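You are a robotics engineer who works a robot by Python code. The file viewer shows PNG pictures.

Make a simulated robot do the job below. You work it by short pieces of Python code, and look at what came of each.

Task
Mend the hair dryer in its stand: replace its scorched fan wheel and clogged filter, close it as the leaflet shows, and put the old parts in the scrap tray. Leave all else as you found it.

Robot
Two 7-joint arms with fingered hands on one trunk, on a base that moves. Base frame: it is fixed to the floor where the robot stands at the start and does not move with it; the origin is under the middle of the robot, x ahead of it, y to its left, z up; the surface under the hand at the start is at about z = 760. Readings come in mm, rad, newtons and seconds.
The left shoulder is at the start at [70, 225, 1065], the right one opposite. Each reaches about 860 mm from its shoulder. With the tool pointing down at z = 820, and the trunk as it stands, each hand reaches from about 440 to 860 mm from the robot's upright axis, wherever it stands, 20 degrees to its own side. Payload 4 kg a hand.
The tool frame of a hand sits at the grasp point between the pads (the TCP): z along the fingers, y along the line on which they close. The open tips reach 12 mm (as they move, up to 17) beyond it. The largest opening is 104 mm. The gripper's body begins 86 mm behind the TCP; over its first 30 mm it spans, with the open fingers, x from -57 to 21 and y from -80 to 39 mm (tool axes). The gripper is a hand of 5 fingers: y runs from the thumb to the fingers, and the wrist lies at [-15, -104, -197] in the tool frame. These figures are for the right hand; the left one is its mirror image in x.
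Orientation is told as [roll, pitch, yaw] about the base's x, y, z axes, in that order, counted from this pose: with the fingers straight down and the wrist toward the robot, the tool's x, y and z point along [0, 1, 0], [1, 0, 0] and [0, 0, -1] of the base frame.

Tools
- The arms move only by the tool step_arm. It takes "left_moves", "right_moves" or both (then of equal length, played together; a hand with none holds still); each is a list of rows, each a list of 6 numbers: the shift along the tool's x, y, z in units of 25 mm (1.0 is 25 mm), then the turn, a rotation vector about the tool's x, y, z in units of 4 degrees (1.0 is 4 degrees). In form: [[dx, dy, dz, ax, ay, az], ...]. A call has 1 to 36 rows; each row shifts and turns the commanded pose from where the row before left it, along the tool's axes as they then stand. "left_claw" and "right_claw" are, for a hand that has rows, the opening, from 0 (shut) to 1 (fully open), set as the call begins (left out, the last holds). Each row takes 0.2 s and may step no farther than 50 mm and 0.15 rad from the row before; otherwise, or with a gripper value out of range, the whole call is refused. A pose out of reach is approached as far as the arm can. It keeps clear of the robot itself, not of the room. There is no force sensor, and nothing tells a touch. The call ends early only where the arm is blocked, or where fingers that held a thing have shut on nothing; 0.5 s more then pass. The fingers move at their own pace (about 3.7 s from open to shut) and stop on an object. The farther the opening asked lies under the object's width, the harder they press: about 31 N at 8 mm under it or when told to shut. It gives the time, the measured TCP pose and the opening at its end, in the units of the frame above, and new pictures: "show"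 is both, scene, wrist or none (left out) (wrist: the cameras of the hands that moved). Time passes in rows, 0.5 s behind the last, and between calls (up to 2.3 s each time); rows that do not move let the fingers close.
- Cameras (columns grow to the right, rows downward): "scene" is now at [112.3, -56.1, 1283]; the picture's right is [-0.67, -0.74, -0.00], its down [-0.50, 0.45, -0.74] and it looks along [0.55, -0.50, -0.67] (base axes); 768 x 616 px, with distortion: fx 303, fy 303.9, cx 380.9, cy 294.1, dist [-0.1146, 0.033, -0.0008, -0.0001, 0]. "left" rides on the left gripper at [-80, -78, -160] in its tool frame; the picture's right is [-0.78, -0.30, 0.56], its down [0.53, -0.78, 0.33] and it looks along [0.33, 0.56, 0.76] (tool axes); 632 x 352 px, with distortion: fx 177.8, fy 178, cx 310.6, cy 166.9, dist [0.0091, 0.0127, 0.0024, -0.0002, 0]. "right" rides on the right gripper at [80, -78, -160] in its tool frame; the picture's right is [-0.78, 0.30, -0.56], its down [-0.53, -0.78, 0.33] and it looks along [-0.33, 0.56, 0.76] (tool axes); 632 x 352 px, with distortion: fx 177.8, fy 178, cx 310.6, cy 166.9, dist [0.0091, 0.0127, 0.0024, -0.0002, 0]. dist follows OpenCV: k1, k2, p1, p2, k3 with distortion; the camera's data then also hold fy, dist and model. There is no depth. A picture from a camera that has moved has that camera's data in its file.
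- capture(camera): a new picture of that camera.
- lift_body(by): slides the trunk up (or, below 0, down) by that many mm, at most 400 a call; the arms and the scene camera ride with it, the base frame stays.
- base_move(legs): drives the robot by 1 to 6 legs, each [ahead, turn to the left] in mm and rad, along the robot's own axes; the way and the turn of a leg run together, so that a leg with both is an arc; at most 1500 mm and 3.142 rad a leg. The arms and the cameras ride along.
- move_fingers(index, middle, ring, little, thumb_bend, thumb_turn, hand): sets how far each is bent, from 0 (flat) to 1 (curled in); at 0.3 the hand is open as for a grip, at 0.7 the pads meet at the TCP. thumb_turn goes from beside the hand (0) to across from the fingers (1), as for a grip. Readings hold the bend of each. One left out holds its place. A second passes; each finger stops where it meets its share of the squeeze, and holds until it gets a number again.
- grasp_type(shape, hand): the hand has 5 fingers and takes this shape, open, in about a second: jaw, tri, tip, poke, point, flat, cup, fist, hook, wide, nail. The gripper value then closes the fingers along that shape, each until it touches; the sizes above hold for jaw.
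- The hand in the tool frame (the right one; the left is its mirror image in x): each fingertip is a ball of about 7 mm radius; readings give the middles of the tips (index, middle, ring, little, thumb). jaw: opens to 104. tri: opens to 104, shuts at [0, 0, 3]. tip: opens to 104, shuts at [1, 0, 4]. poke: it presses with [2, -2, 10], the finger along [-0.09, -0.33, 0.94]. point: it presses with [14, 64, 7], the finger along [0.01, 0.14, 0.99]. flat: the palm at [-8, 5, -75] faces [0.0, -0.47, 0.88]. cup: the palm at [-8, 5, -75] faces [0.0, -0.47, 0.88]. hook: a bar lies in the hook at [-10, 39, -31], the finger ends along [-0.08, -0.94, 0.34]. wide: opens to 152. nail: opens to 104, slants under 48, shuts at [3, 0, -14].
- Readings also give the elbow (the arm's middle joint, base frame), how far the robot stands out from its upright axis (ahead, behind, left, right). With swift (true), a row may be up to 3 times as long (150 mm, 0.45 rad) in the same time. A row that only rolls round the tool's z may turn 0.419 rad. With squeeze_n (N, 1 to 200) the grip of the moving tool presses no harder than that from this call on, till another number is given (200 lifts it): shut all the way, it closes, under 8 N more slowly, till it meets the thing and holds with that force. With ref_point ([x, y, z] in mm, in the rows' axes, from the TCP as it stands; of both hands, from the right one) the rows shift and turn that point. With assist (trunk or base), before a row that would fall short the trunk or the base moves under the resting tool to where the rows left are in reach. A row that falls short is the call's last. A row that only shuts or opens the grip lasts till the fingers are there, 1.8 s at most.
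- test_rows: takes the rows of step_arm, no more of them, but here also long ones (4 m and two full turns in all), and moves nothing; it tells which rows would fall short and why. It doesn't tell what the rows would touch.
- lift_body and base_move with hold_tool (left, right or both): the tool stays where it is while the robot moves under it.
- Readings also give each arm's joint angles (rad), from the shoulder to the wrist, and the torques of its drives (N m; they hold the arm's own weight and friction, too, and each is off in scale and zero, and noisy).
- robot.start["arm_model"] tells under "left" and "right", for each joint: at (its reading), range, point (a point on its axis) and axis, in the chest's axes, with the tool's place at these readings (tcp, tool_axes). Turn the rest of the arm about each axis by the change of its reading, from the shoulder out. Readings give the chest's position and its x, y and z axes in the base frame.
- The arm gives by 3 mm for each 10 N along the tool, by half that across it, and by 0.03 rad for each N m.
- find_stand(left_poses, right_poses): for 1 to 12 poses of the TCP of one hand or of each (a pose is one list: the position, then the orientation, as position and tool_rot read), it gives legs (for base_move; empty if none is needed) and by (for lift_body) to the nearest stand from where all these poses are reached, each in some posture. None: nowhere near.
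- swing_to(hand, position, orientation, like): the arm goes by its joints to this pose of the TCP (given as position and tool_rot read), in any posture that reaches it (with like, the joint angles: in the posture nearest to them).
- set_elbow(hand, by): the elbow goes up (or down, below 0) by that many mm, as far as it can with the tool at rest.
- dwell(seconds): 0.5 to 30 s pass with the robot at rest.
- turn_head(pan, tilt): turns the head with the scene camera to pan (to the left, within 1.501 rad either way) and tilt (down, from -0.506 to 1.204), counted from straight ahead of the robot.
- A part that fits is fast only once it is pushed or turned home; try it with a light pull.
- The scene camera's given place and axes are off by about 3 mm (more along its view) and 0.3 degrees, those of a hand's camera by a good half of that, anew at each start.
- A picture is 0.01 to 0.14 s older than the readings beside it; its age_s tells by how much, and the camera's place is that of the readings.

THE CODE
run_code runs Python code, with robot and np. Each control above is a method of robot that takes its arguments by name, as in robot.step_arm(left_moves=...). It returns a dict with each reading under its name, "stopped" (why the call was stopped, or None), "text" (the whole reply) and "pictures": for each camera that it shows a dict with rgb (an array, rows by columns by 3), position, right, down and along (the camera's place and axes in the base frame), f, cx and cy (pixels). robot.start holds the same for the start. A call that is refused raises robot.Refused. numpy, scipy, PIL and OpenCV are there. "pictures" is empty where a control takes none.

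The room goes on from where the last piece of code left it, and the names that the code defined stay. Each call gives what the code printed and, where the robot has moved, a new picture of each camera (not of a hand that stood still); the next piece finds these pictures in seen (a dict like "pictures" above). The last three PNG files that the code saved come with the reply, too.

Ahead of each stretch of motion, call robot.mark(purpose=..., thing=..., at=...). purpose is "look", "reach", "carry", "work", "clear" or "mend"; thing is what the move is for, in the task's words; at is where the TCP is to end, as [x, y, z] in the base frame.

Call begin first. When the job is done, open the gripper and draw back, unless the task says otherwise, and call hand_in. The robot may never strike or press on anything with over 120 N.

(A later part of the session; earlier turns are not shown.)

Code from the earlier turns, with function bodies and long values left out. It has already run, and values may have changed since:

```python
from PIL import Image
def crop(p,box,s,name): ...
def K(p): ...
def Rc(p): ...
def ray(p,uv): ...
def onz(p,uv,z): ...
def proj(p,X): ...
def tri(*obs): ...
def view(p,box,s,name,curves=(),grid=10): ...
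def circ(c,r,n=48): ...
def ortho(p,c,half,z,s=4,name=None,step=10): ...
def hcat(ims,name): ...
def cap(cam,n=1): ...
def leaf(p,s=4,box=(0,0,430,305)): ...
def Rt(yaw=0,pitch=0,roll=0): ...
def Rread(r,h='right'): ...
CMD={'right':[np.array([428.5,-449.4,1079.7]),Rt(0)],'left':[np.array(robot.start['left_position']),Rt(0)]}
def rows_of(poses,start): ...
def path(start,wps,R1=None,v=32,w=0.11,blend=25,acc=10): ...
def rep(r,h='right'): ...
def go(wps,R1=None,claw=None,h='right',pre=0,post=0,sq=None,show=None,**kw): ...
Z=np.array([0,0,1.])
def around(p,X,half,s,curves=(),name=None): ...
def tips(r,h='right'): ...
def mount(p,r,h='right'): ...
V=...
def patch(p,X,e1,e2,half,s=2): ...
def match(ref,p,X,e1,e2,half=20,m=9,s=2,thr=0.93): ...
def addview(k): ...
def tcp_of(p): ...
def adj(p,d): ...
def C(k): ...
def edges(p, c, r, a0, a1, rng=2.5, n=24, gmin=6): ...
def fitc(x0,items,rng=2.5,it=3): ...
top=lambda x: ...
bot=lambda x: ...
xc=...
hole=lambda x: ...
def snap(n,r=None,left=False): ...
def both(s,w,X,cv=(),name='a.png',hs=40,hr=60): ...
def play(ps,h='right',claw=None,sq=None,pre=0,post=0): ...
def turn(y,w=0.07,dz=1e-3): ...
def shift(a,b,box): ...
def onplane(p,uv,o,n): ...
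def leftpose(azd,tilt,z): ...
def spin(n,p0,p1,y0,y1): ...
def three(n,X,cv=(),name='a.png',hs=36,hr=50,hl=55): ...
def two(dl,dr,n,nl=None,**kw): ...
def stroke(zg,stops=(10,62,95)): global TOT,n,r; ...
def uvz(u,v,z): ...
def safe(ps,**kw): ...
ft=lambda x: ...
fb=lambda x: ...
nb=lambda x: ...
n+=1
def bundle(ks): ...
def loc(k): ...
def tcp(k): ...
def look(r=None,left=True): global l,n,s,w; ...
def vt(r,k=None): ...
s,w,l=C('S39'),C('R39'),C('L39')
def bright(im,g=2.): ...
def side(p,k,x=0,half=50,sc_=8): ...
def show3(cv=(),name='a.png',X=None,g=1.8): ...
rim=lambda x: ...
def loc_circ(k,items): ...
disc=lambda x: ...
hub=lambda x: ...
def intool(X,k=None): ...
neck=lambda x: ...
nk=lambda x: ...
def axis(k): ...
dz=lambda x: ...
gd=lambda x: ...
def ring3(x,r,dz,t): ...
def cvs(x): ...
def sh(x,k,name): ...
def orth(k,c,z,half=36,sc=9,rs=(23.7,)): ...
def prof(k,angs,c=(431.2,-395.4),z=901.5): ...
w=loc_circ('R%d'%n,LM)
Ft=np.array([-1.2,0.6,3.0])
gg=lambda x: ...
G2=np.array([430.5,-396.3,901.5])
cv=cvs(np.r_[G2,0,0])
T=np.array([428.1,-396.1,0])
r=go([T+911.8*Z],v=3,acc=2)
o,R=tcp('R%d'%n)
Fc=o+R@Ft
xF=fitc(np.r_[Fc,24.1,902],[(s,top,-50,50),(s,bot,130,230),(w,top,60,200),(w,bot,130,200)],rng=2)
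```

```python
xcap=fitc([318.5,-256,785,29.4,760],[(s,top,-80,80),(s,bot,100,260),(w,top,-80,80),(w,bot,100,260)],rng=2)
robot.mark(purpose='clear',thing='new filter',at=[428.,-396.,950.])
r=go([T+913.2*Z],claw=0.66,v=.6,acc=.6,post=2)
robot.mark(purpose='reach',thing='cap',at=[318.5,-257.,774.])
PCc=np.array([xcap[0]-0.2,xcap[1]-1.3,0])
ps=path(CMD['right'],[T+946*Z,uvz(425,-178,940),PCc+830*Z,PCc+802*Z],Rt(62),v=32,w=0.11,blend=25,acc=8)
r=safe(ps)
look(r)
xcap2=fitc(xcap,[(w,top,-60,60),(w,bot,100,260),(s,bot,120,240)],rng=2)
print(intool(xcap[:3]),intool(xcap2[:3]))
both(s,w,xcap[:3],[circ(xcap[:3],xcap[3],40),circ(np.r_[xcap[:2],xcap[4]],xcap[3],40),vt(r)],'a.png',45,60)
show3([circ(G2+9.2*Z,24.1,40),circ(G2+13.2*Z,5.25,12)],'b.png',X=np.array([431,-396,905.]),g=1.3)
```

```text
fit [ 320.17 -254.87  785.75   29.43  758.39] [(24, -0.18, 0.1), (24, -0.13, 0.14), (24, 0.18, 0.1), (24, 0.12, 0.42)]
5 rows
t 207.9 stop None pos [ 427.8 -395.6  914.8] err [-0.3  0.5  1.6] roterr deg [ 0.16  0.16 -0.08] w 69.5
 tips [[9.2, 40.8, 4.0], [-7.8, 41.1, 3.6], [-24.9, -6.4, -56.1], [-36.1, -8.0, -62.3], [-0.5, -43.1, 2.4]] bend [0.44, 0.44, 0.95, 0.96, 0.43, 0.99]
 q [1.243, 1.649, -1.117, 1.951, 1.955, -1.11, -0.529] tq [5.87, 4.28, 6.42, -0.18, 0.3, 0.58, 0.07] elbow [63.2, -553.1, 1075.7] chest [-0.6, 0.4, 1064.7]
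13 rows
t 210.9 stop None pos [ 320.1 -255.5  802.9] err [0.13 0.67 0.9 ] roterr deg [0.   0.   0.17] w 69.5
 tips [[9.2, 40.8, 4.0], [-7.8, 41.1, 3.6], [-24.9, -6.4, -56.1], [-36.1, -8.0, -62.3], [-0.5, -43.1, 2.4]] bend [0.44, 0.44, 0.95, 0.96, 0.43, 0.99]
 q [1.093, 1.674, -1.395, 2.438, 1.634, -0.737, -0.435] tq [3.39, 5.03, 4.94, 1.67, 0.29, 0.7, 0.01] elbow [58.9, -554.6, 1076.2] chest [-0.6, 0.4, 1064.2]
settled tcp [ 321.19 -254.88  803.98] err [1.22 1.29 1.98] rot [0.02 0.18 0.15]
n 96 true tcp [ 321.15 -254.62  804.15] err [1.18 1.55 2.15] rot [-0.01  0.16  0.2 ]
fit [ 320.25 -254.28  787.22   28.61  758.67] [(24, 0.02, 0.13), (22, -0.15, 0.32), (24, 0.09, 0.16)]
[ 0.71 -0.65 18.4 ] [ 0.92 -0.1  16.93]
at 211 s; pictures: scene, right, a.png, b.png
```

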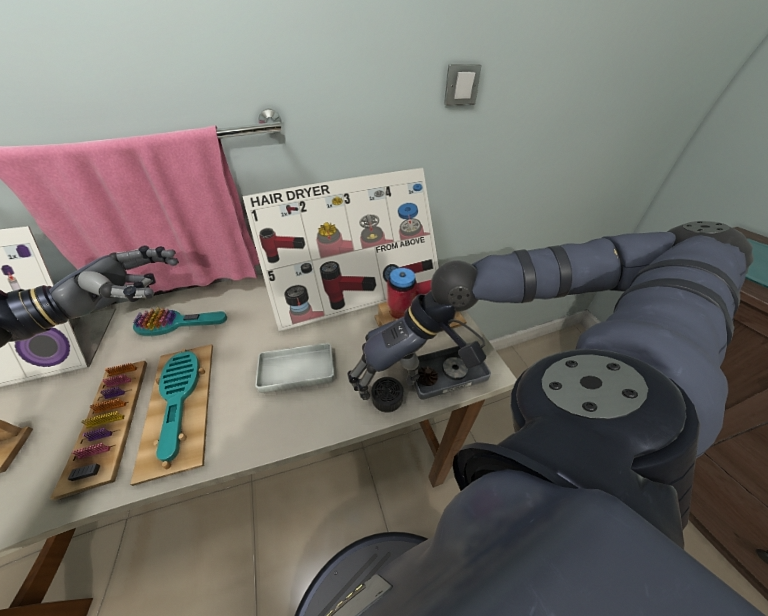

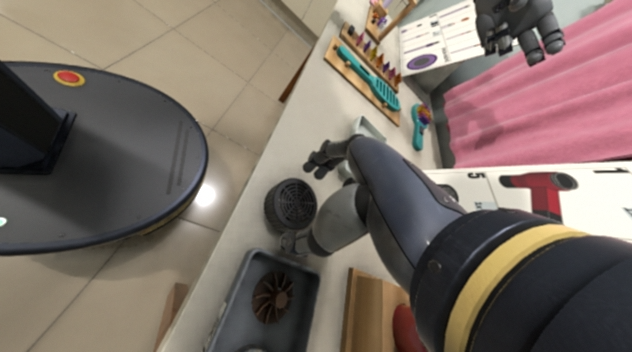

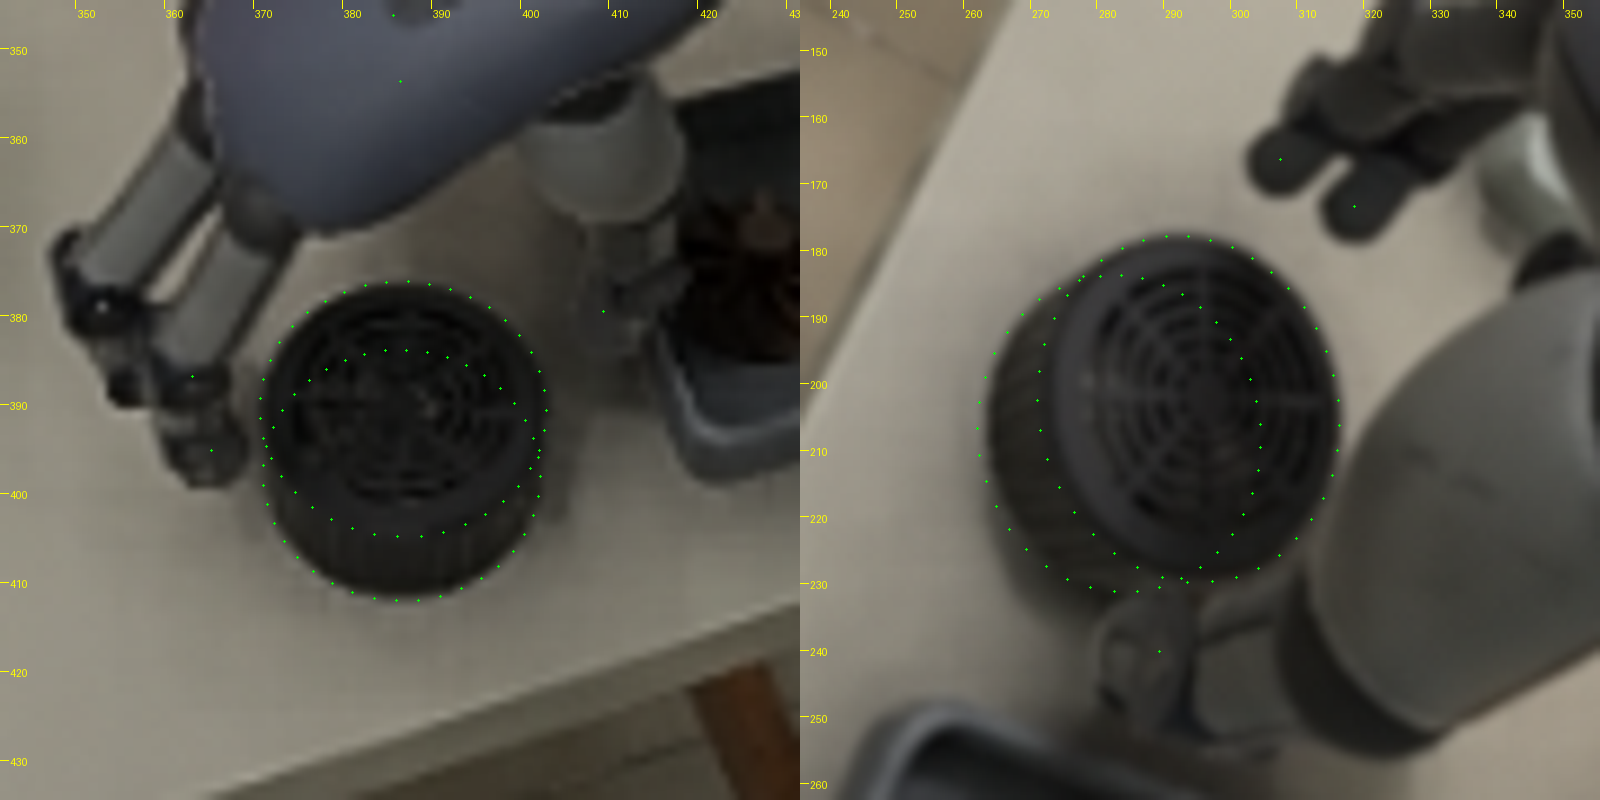

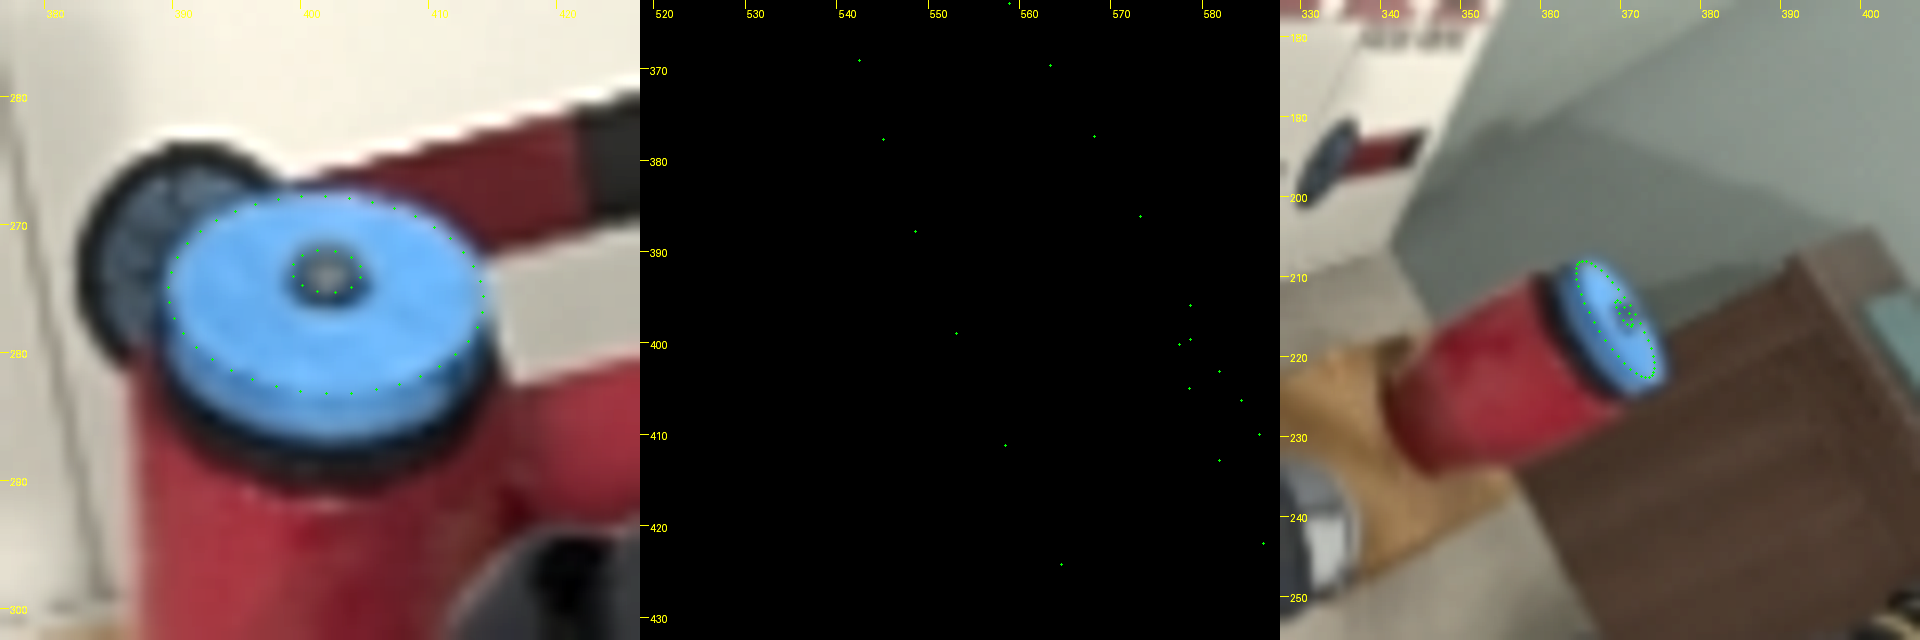

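```python
r=go([PCc+773.6*Z],v=9,acc=4)
r=go(None,claw=0.36,sq=25,post=1)
look(r,False)
Ct=intool(xcap[:3]);print(Ct)
both(s,w,xcap[:3],[circ(xcap[:3],xcap[3],40),circ(np.r_[xcap[:2],760],xcap[3],40),vt(r)],'a.png',45,60)
hcat([bright(view(C(k),(265,160,345,245),7,None),2) for k in ['R31','R32','R%d'%n]],'b.png')
for i in range(4,33):
    r_=V['R%d'%i][2] if 'R%d'%i in V else None
    if isinstance(r_,dict): print(i,r_['right_width'],r_['right_position'],np.degrees(r_['right_tool_rot']).round(1),r_['right_joint torques'])
```

```text
5 rows
t 212.2 stop None pos [ 319.3 -255.6  773.3] err [-0.67  0.57 -0.3 ] roterr deg [0.   0.   0.28] w 69.5
 tips [[9.2, 40.8, 4.0], [-7.8, 41.1, 3.6], [-24.9, -6.4, -56.1], [-36.1, -8.0, -62.3], [-0.5, -43.1, 2.4]] bend [0.44, 0.44, 0.95, 0.96, 0.43, 0.99]
 q [1.033, 1.642, -1.445, 2.409, 1.548, -0.663, -0.433] tq [3.85, 4.87, 4.52, 1.88, 0.09, 0.77, 0.06] elbow [68.5, -555.9, 1071.4] chest [-0.6, 0.5, 1064.2]
1 rows
t 213.5 stop None pos [ 319.4 -255.7  773.5] err [-0.57  0.47 -0.1 ] roterr deg [-0.05 -0.1   0.17] w 47.5
 tips [[8.8, 31.0, 3.5], [-9.1, 31.3, 4.5], [-24.9, -6.9, -61.1], [-36.6, -6.9, -66.9], [-0.2, -35.0, 3.4]] bend [0.51, 0.51, 0.99, 1.0, 0.51, 1.0]
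 q [1.033, 1.642, -1.445, 2.41, 1.548, -0.663, -0.431] tq [3.83, 5.21, 4.57, 1.92, 0.19, 0.6, 0.04] elbow [68.5, -555.9, 1071.4] chest [-0.6, 0.4, 1064.2]
settled tcp [ 320.14 -254.79  775.47] err [0.17 1.38 1.87] rot [-0.04  0.21  0.23]
n 97 true tcp [ 319.99 -254.65  775.74] err [0.02 1.52 2.14] rot [-0.01  0.16  0.22]
[ -0.24  -0.12 -10.01]
4 46.6 [431.5, -396.1, 911.4] [-0.2  0.1 29.9] [5.47, 9.74, 6.94, -0.86, -0.05, 0.63, 0.05]
5 47.4 [430.9, -397.2, 916.2] [-0.2  0.  29.9] [7.41, 9.81, 8.34, -0.92, 0.37, 1.17, 0.15]
6 48.1 [430.9, -396.7, 910.0] [ 0.2  0.1 39.5] [5.56, 8.87, 6.32, 0.54, 0.74, 0.54, -0.11]
7 48.1 [431.0, -395.1, 911.2] [-0.1 -0.2 57.9] [6.63, 9.4, 6.78, -0.73, 0.2, 0.38, 0.03]
8 49.2 [431.9, -396.2, 916.9] [ 0.1 -0.1 57.9] [9.16, 9.5, 8.64, 0.31, 0.99, 0.82, 0.16]
9 48.4 [431.3, -395.1, 912.6] [ 0.1  0.2 80.2] [10.78, 8.3, 7.65, 1.03, 1.33, 0.79, 0.04]
10 48.8 [431.8, -395.2, 912.5] [ 0.  -0.2 98. ] [11.97, 7.1, 6.84, 1.61, 1.6, 0.61, -0.04]
11 48.8 [431.3, -395.6, 912.4] [ -0.1   0.2 128.7] [12.28, 2.65, 6.51, 0.59, 1.09, -0.04, 0.01]
12 48.8 [432.3, -395.6, 911.2] [ 0.3 -0.1 30.3] [5.35, 4.16, 6.01, -0.49, 0.39, 0.22, 0.2]
13 48.5 [432.4, -395.8, 911.1] [ 0.3 -0.1 30.4] [4.91, 4.05, 5.79, 0.42, 0.35, 0.35, 0.28]
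14 47.9 [431.9, -397.4, 916.5] [ 0.3  0.3 30.4] [11.89, 3.92, 12.66, -0.53, 1.07, 2.34, 0.45]
15 47.8 [433.3, -395.0, 918.6] [ 0.2  0.  30. ] [12.16, 4.14, 12.46, -0.74, 0.91, 2.44, 0.23]
16 44.6 [431.8, -395.0, 908.0] [ 0.   0.  30.1] [5.82, 3.66, 7.16, -0.18, 0.02, 0.85, 0.05]
17 41.9 [431.0, -398.5, 911.2] [ 0.3  0.3 30.1] [13.64, 4.14, 14.23, -0.51, 1.25, 3.2, 0.27]
18 41.7 [431.2, -398.9, 911.6] [ 0.5  0.2 30.1] [14.99, 4.63, 16.1, -0.18, 1.44, 3.55, 0.37]
19 41.0 [431.6, -395.8, 909.7] [-0.1  0.1 44.5] [11.52, 3.54, 11.94, 0.35, 1.75, 1.92, 0.08]
20 40.3 [431.2, -395.3, 909.6] [ 0.1 -0.3 64.7] [12.84, 4.63, 11.41, -0.12, 1.77, 1.55, 0.09]
21 41.1 [432.1, -395.3, 907.8] [-0.2 -0.3 95.1] [12.03, 2.47, 8.84, 0.38, 1.7, 0.84, -0.01]
22 75.2 [430.8, -394.6, 910.4] [  0.2  -0.1 -60. ] [8.87, 3.08, 5.31, -0.54, -0.62, -0.28, 0.01]
23 45.3 [433.1, -395.1, 911.1] [0.1 0.3 9.9] [8.03, 4.32, 9.43, -0.93, -0.14, 1.86, 0.19]
24 45.4 [432.0, -396.2, 910.6] [-0.1 -0.2 62.1] [9.07, 3.51, 8.94, 0.38, 1.29, 1.0, 0.18]
25 44.9 [432.1, -395.7, 911.0] [-0.2 -0.3 94.8] [11.55, 2.34, 8.11, 1.73, 1.67, 0.68, -0.05]
26 45.8 [431.2, -394.8, 911.5] [ 0.1  0.1 29.8] [8.75, 5.76, 9.5, -0.63, 0.35, 1.78, 0.05]
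27 46.1 [431.4, -395.0, 911.9] [ 0.1  0.1 62.2] [10.8, 4.88, 9.93, -0.37, 1.25, 1.47, 0.0]
28 45.3 [430.4, -396.0, 911.2] [ 0.1  0.  95.1] [12.92, 4.72, 9.61, 1.07, 1.92, 0.98, -0.06]
29 45.9 [432.5, -395.1, 912.6] [ 0.   0.1 30.4] [8.89, 4.13, 9.44, 0.09, 0.89, 1.91, 0.17]
30 45.5 [432.5, -394.4, 915.2] [-0.4 -0.2 95.1] [12.26, 2.3, 9.1, 1.04, 1.9, 0.86, -0.01]
31 47.4 [431.4, -392.3, 919.0] [ 0.  -0.2 30. ] [5.84, 5.63, 6.54, -0.66, 0.0, 0.62, 0.07]
32 47.4 [430.8, -394.8, 958.2] [-0.3  0.2 30.3] [5.86, 4.2, 6.16, -0.7, 0.09, 0.63, 0.11]
at 214 s; pictures: scene, right, a.png, b.png
```

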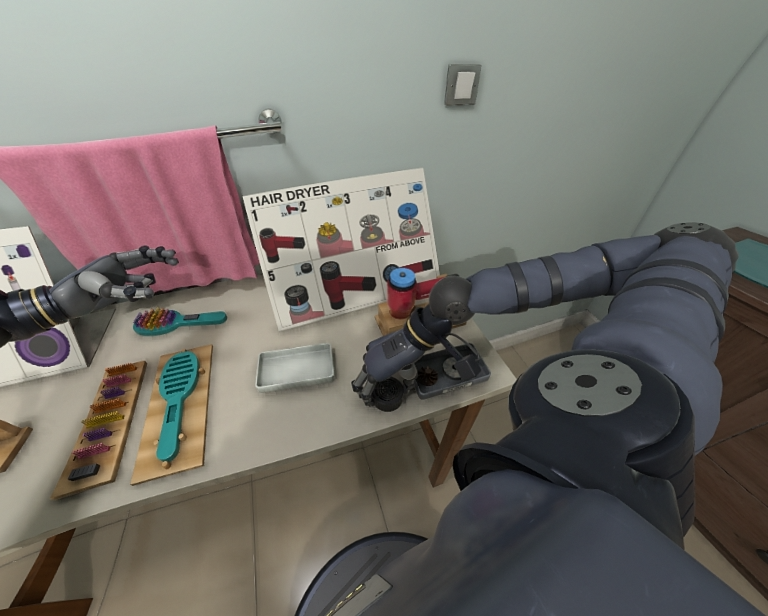

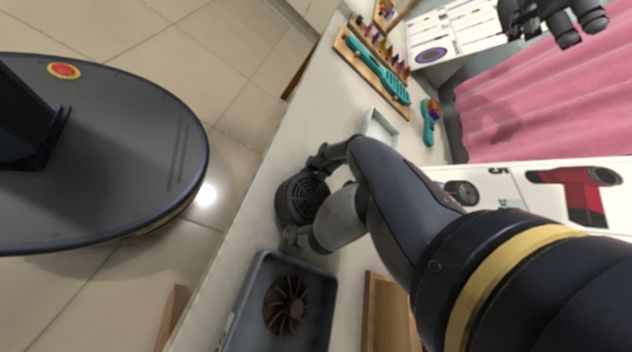

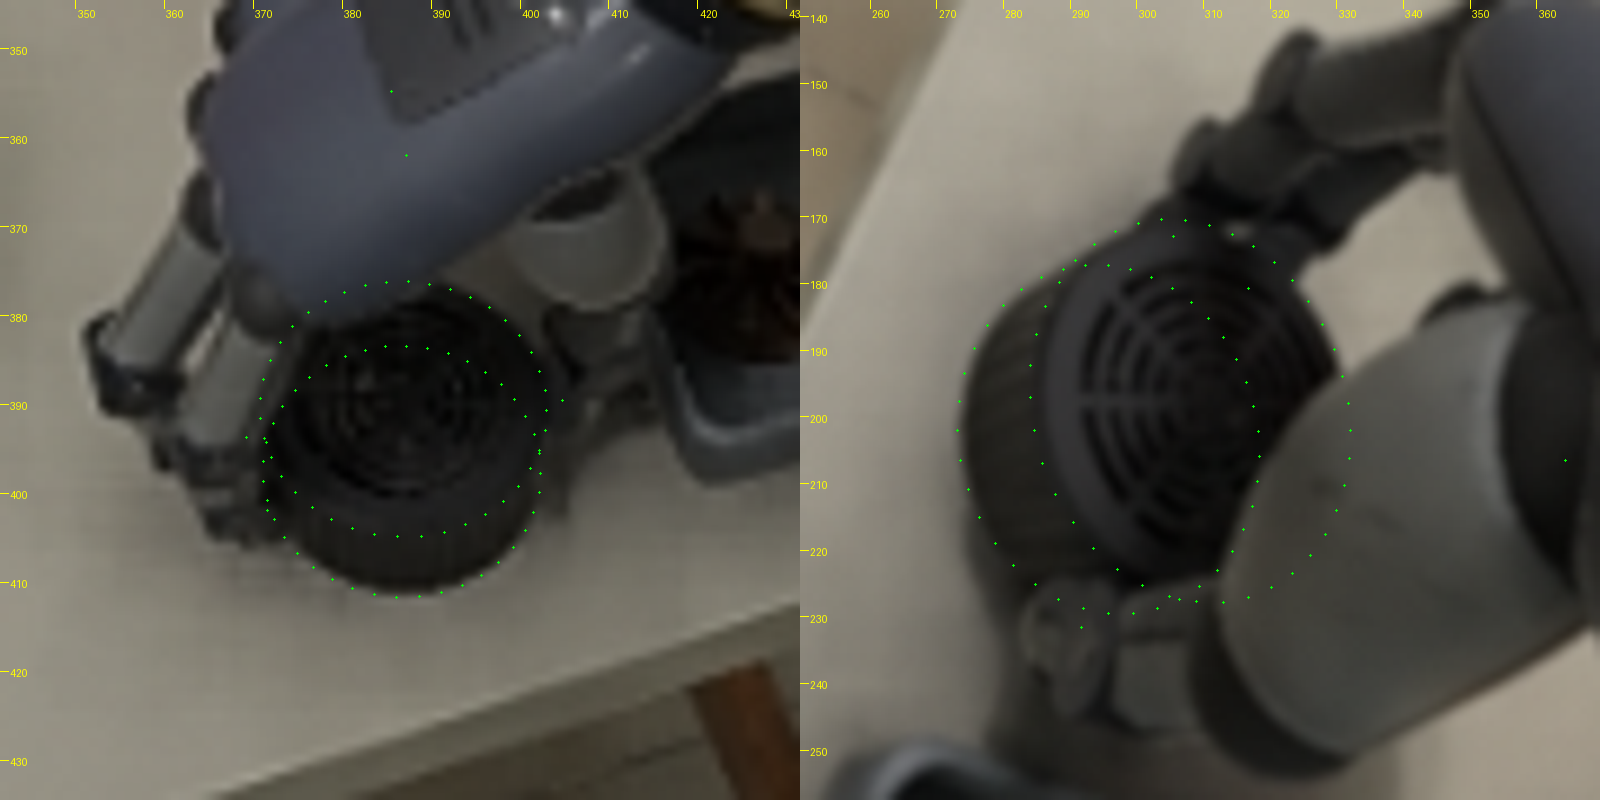

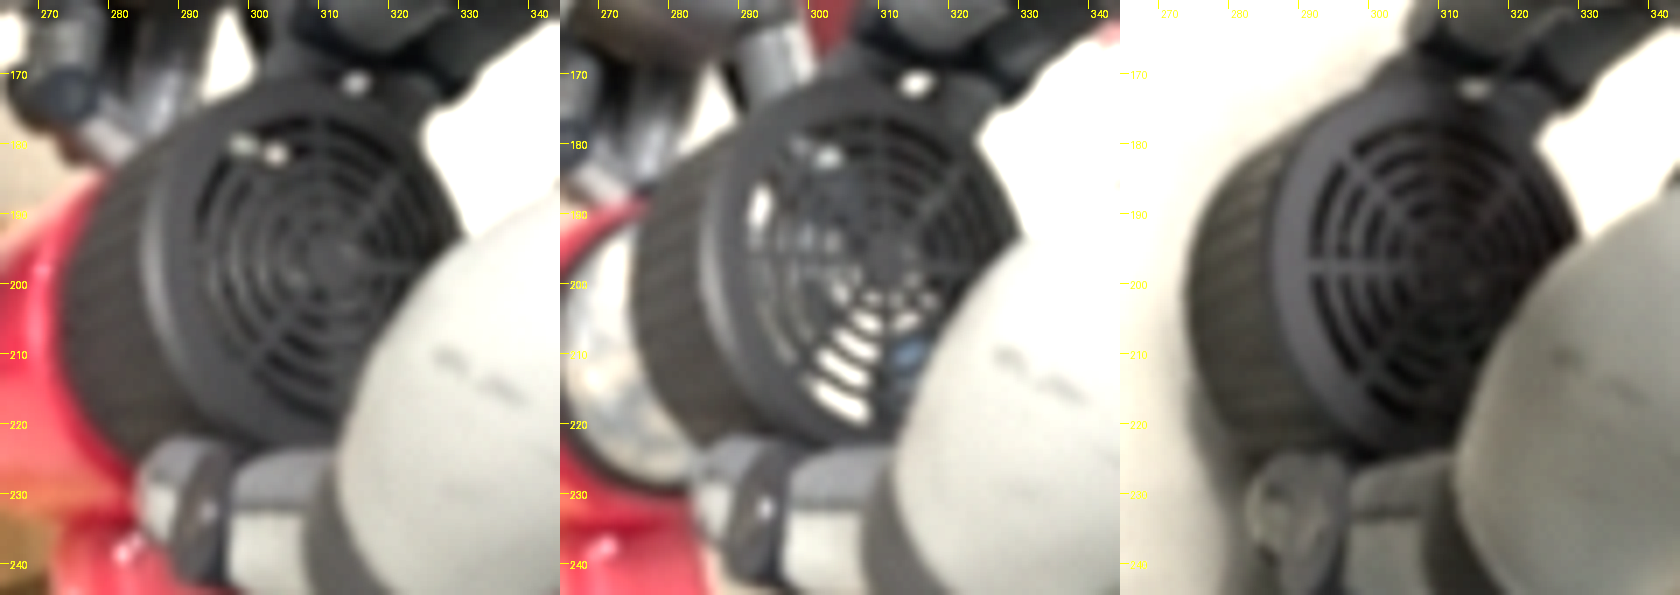

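```python
Ct=np.array([-1.0,-0.6,15.5])
AXn=np.array([430.5,-395.8,0])
T=AXn-(Rt(95)@Ct)*[1,1,0]-[1.0,1.0,0];print(T)
robot.mark(purpose='carry',thing='cap',at=[float(T[0]),float(T[1]),914.])
ps=path(CMD['right'],[PCc+822*Z,uvz(425,-172,952),T+960*Z,T+937*Z],Rt(95),v=32,w=0.11,blend=22,acc=8)
for p,R in ps: print(p)
r=safe(ps)
look(r)
o,R=tcp('R%d'%n);Cb=o+R@Ct;print(Cb)
a=axis(n)
show3([circ(Cb,29,40),circ(Cb+26*Z,29,40),circ(AXn+891.7*Z,25.7,40)],'a.png',X=np.array([431,-396,920.]),g=1.6)
```

```text
[ 428.45 -396.29    0.  ]
[ 319.97 -256.17  781.11]
[ 319.97 -256.17  796.13]
[ 320.22 -257.97  818.54]
[ 321.62 -268.17  846.64]
[ 323.44 -281.31  873.6 ]
[ 325.25 -294.44  900.56]
[ 327.06 -307.57  927.51]
[ 335.74 -323.81  950.05]
[ 358.57 -342.49  954.4 ]
[ 382.33 -360.78  956.3 ]
[ 406.08 -379.07  958.21]
[ 423.75 -392.67  956.94]
[ 428.45 -396.29  944.51]
[ 428.45 -396.29  937.  ]
14 rows
t 216.7 stop None pos [ 428.2 -395.8  937.8] err [-0.25  0.49  0.8 ] roterr deg [-0.11 -0.07  0.11] w 46.2
 tips [[10.4, 32.2, 4.3], [-7.9, 31.2, 3.9], [-25.2, -3.8, -65.9], [-37.5, -4.2, -71.1], [1.0, -35.3, 3.0]] bend [0.51, 0.51, 1.0, 1.0, 0.55, 1.0]
 q [1.407, 1.37, -1.159, 1.602, 2.187, -1.693, -1.314] tq [9.22, 2.32, 6.3, 0.39, 0.61, 0.2, 0.02] elbow [153.6, -543.1, 1058.0] chest [-0.7, 0.4, 1064.2]
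settled tcp [ 428.9  -393.8   939.22] err [0.45 2.49 2.22] rot [-0.06 -0.    0.16]
R98 few 4
n 98 true tcp [ 428.9  -393.8   939.22] err [0.45 2.49 2.22] rot [-0.06 -0.    0.16]
[ 429.95 -394.32  923.72]
fit [ 430.21 -395.22] [(23, 0.09, 0.43)]
fit [ 431.1  -394.52] [(20, -0.04, 0.42)]
at 217 s; pictures: scene, right, a.png
```

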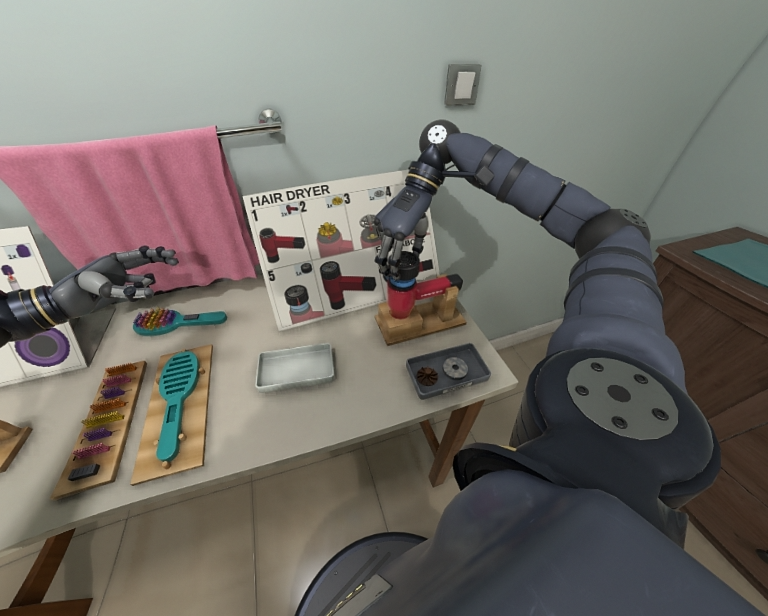

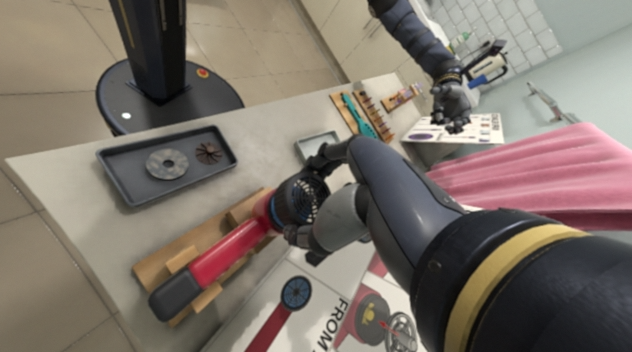

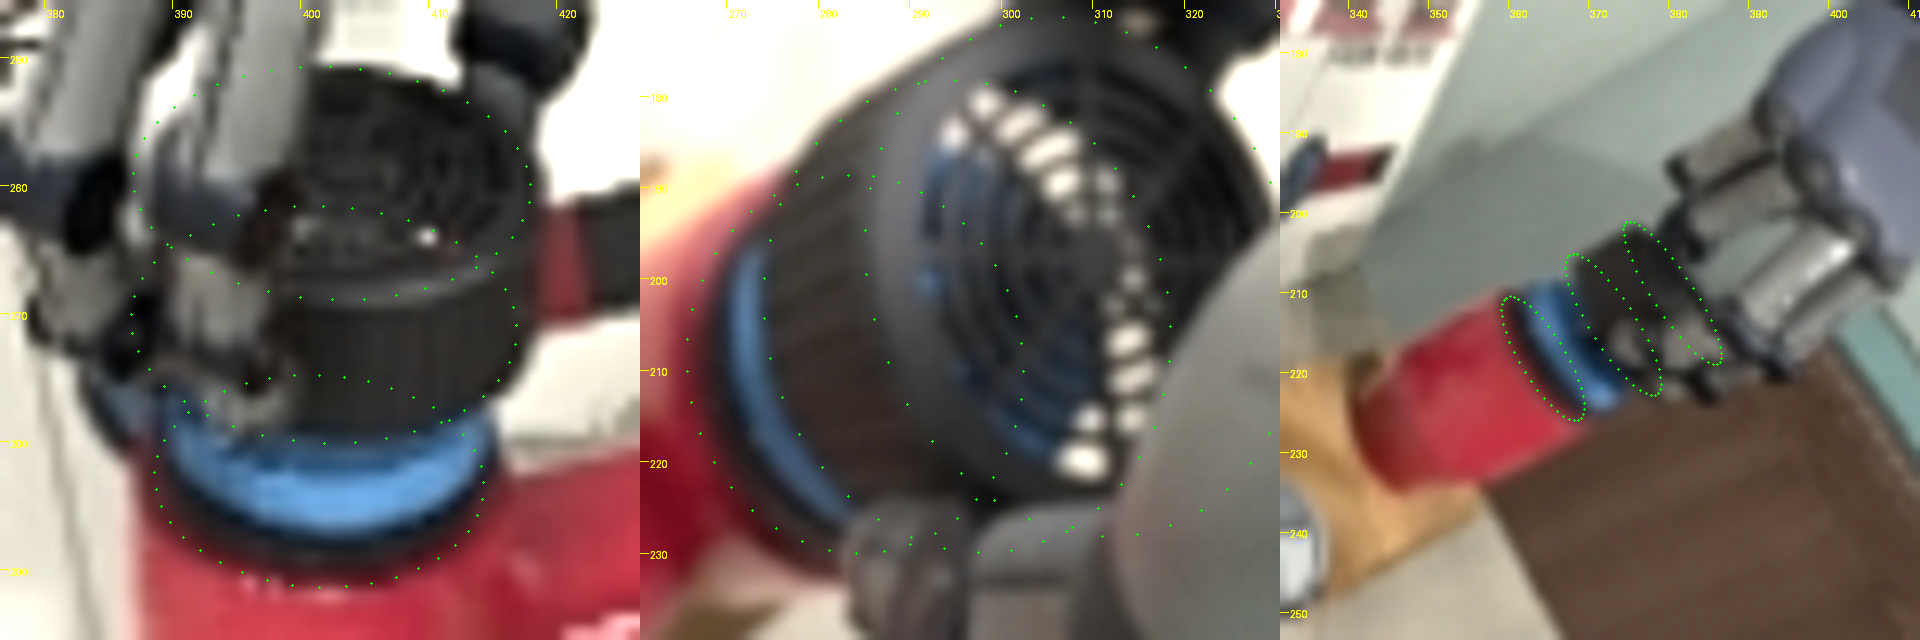

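```python
T=np.array([429.4,-396.7,0])
r=go([T+931*Z,T+913.8*Z],v=4.5,acc=2,blend=2)
look(r)
o,R=tcp('R%d'%n);Cb=o+R@Ct;print(Cb)
show3([circ(Cb,29,40),circ(Cb+26*Z,29,40),circ(AXn+891.7*Z,25.7,40)],'a.png',X=np.array([431,-396,908.]),g=1.6)
hcat([bright(view(C(k),(260,165,335,240),6.4,None),1.5) for k in ['R30','R%d'%n]]+[bright(view(C(k),(378,255,428,305),480/50,None),1.5) for k in ['S30','S%d'%n]],'b.png')
```

```text
7 rows
t 218.4 stop None pos [ 428.1 -396.2  914.7] err [-1.3  0.5  0.9] roterr deg [-0.21 -0.19  0.11] w 46.2
 tips [[10.4, 32.2, 4.3], [-7.9, 31.2, 3.9], [-25.2, -3.8, -65.9], [-37.5, -4.2, -71.1], [1.0, -35.3, 3.0]] bend [0.51, 0.51, 1.0, 1.0, 0.55, 1.0]
 q [1.358, 1.379, -1.175, 1.613, 2.175, -1.641, -1.353] tq [8.9, 2.69, 5.58, 0.92, 0.59, 0.02, 0.04] elbow [150.7, -546.9, 1053.4] chest [-0.8, 0.5, 1064.2]
settled tcp [ 429.74 -394.07  916.08] err [0.34 2.63 2.28] rot [-0.13 -0.13  0.09]
R99 few 4
n 99 true tcp [ 429.74 -394.07  916.08] err [0.34 2.63 2.28] rot [-0.13 -0.13  0.09]
[ 430.82 -394.61  900.58]
at 218 s; pictures: scene, right, a.png, b.png
```

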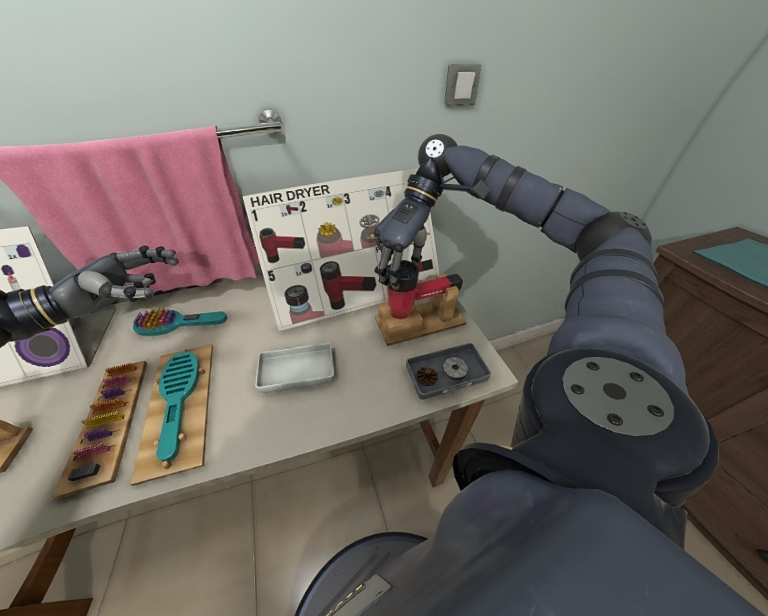

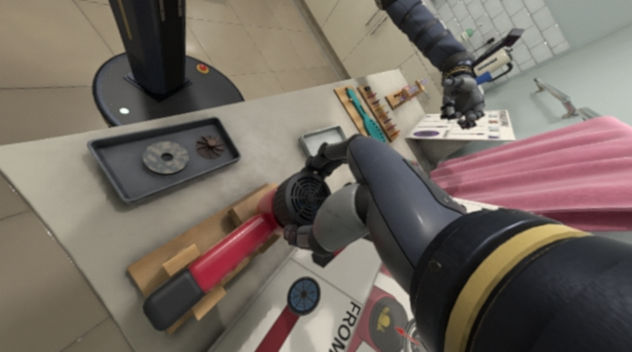

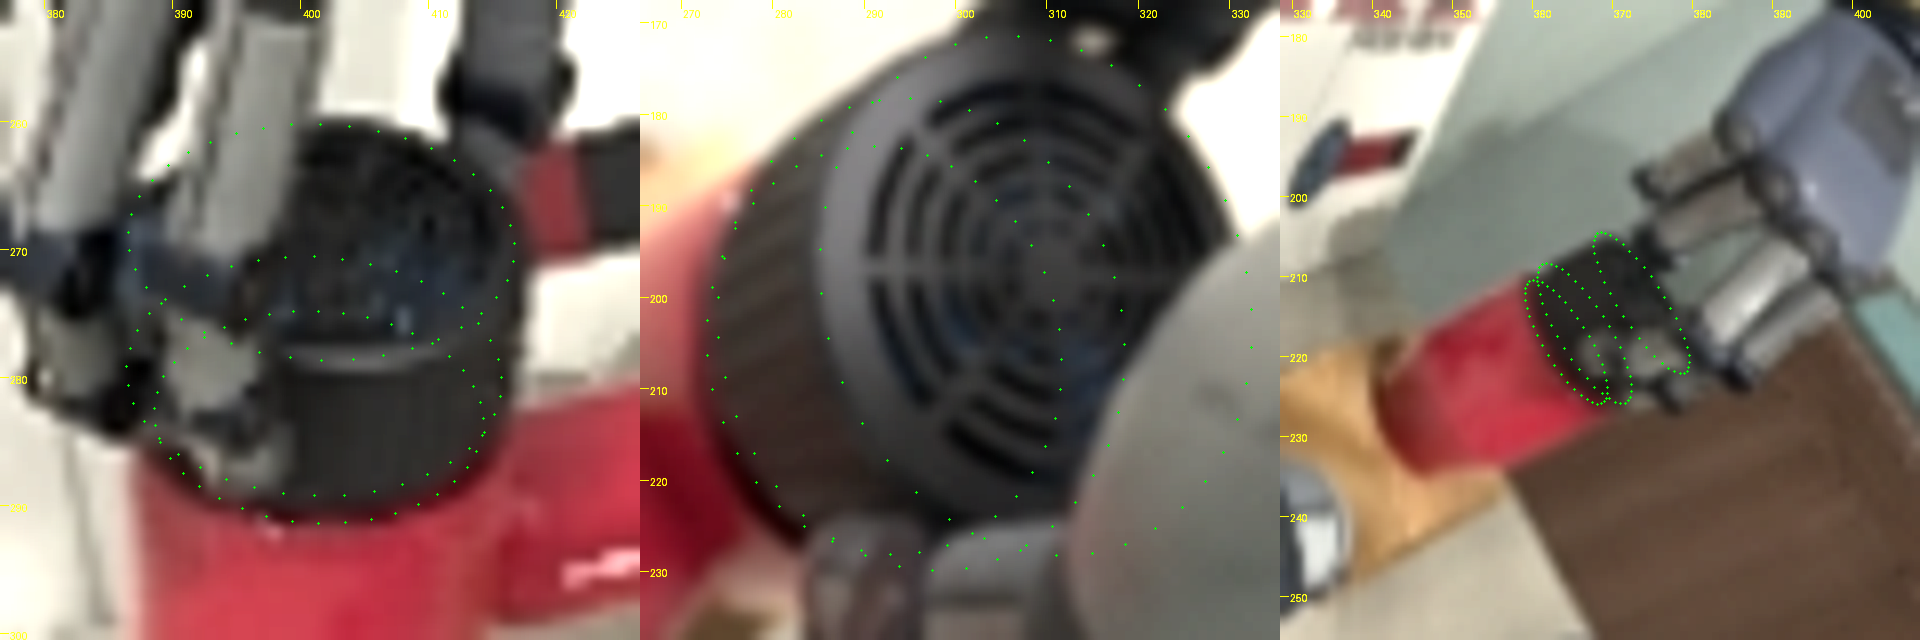

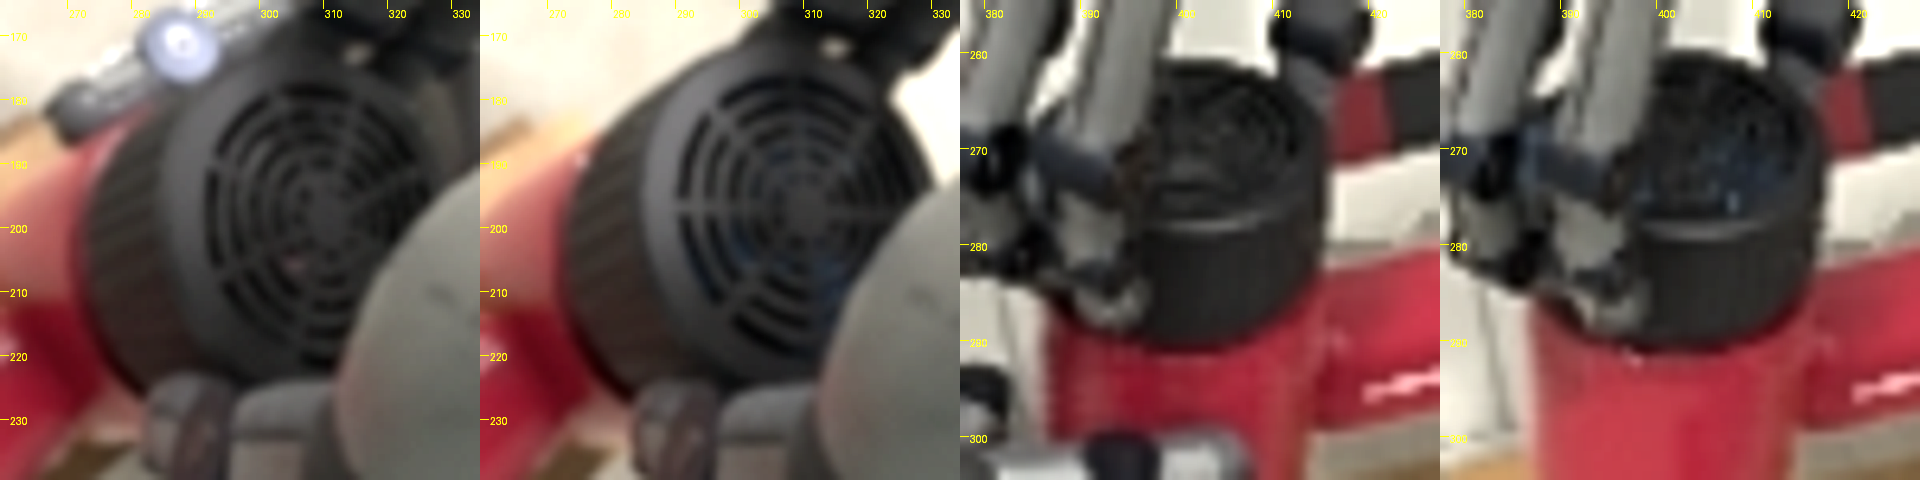

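```python
for k in [22,23,24,25,29,30]: print(k,tcp('R%d'%k)[0],V['R%d'%k][2]['right_position'])
robot.mark(purpose='work',thing='cap',at=[430.,-396.6,908.])
T=np.array([429.7,-396.7,0])
r=go([T+909.6*Z],v=1.6,acc=1.6)
look(r)
o,R=tcp('R%d'%n);Cb=o+R@Ct;print(Cb)
show3([circ(Cb,29,40),circ(Cb+26*Z,29,40),circ(AXn+891.7*Z,25.7,40)],'a.png',X=np.array([431,-396,908.]),g=1.6)
print(shift('R99','R%d'%n,(286,178,315,215)))
```

```text
22 [ 431.65 -393.86  910.22] [430.8, -394.6, 910.4]
23 [ 431.55 -395.92  910.65] [433.1, -395.1, 911.1]
24 [ 432.74 -394.29  911.09] [432.0, -396.2, 910.6]
25 [ 431.26 -393.79  910.81] [432.1, -395.7, 911.0]
29 [ 433.18 -395.14  915.29] [432.5, -395.1, 912.6]
30 [ 434.11 -393.68  915.24] [432.5, -394.4, 915.2]
3 rows
t 219.3 stop None pos [ 429.5 -396.6  913.7] err [-0.2  0.1  4.1] roterr deg [-0.15 -0.24  0.05] w 46.2
 tips [[10.4, 30.5, 4.1], [-7.9, 31.2, 3.9], [-25.2, -3.8, -65.9], [-37.5, -4.2, -71.1], [0.3, -35.2, 2.9]] bend [0.51, 0.51, 1.0, 1.0, 0.55, 1.0]
 q [1.353, 1.379, -1.176, 1.611, 2.175, -1.635, -1.36] tq [7.06, 2.31, 5.12, 0.66, 0.34, 0.02, -0.02] elbow [150.7, -546.9, 1053.4] chest [-0.9, 0.7, 1064.2]
settled tcp [ 429.65 -392.26  912.91] err [-0.05  4.44  3.31] rot [-0.06 -0.07  0.18]
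R100 few 4
n 100 true tcp [ 429.65 -392.26  912.91] err [-0.05  4.44  3.31] rot [-0.06 -0.07  0.18]
[ 430.72 -392.79  897.41]
[0.79 0.33]
at 219 s; pictures: scene, a.png
```

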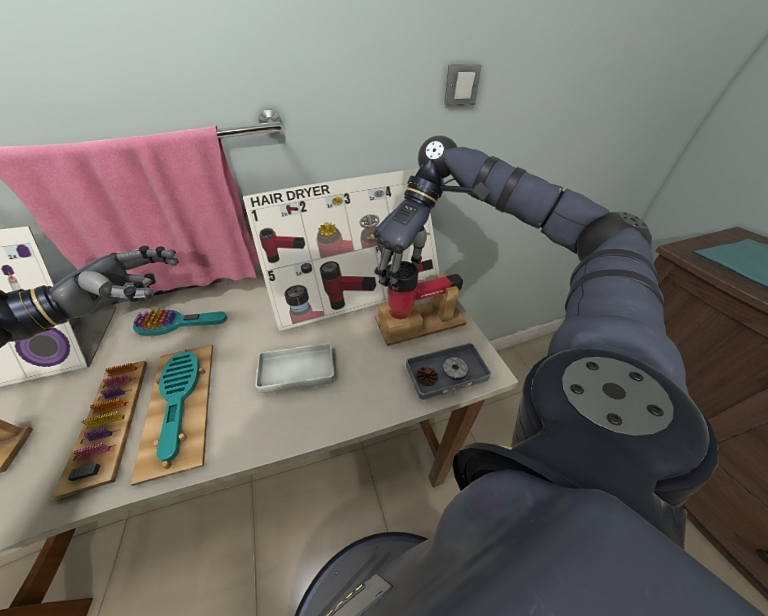

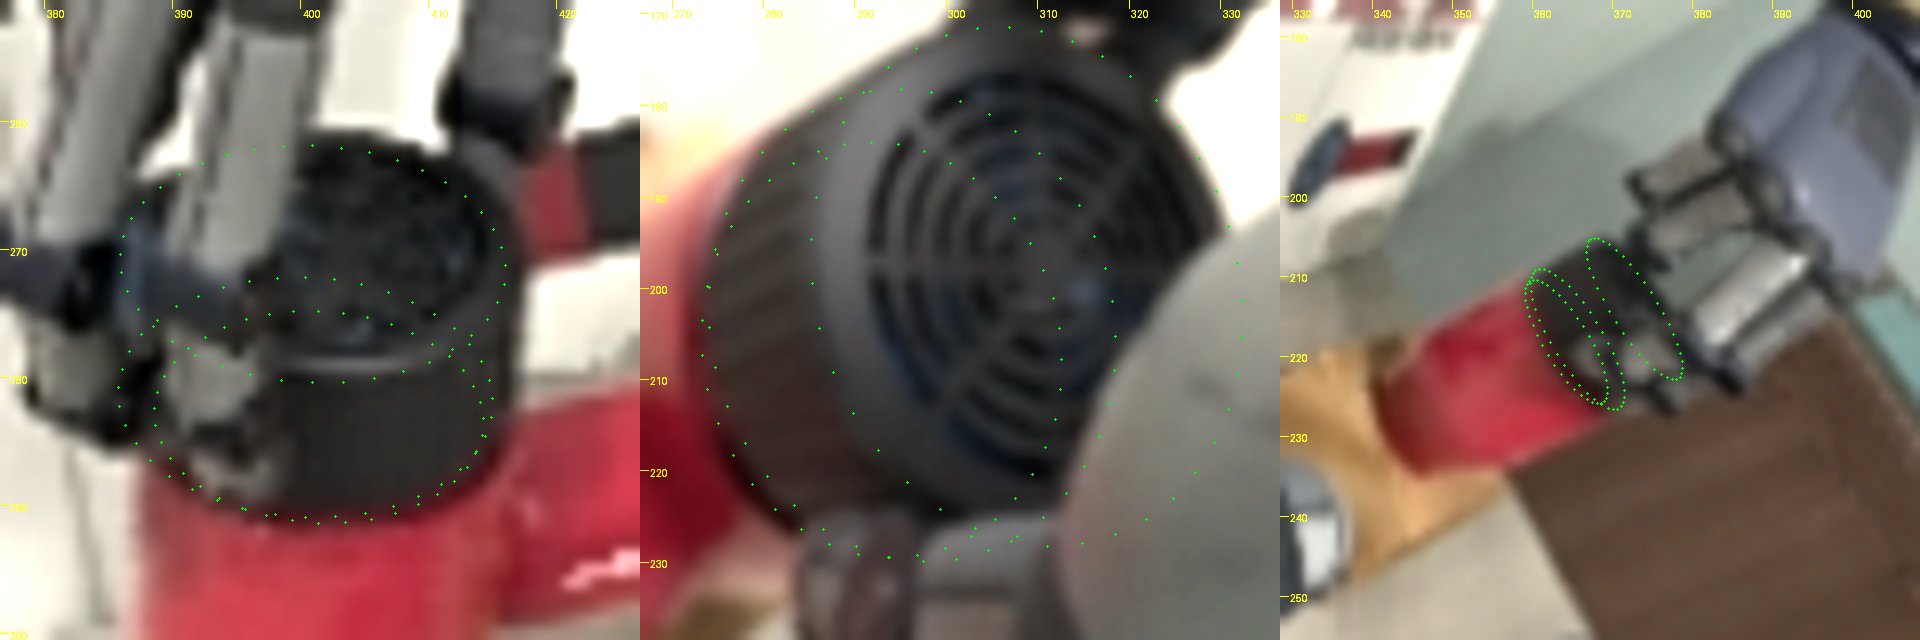

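```python
AC=np.array([430.4,-397.0,0]);Cxy=np.array([-1.0,-0.6,0])
def cw(n_,y0,y1,z0,z1,off=None):
    off=Cxy if off is None else off
    i=np.arange(n_);st=np.minimum(np.minimum(i+1,n_-i),3.);u=np.cumsum(st)/st.sum()
    return [(AC-Rt(y0+(y1-y0)*x)@off+(z0+(z1-z0)*x)*Z,Rt(y0+(y1-y0)*x)) for x in u]
r=safe(cw(16,95,-60,909.6,908.2));TOT=155
look(r)
def capview(name='a.png'): show3([circ(AXn+894*Z,29.3,40),circ(AXn+920*Z,29.3,40)],name,X=np.array([431,-396,905.]),g=1.6)
capview();print(xc)
```

```text
16 rows
t 222.9 stop None pos [ 431.4 -396.2  910.3] err [-0.17  0.82  2.1 ] roterr deg [ 0.03 -0.51  0.18] w 46.5
 tips [[9.1, 30.3, 4.7], [-7.9, 31.2, 3.9], [-25.2, -3.8, -65.9], [-37.5, -4.2, -71.1], [0.6, -35.8, 2.9]] bend [0.51, 0.51, 1.0, 1.0, 0.55, 1.0]
 q [1.264, 1.335, -1.079, 2.258, 0.988, -1.953, 1.766] tq [6.85, 2.32, 4.09, 0.46, -0.16, -0.03, 0.04] elbow [161.5, -545.1, 1045.7] chest [1.6, 0.2, 1066.7]
settled tcp [ 429.86 -396.33  911.92] err [-1.71  0.69  3.72] rot [-0.09 -0.49  0.24]
n 101 true tcp [ 432.08 -395.36  911.39] err [0.51 1.66 3.19] rot [ 0.04 -0.4   0.55]
[ 431.56 -397.06  918.72   29.44  893.85]
at 223 s; pictures: scene, right, a.png
```

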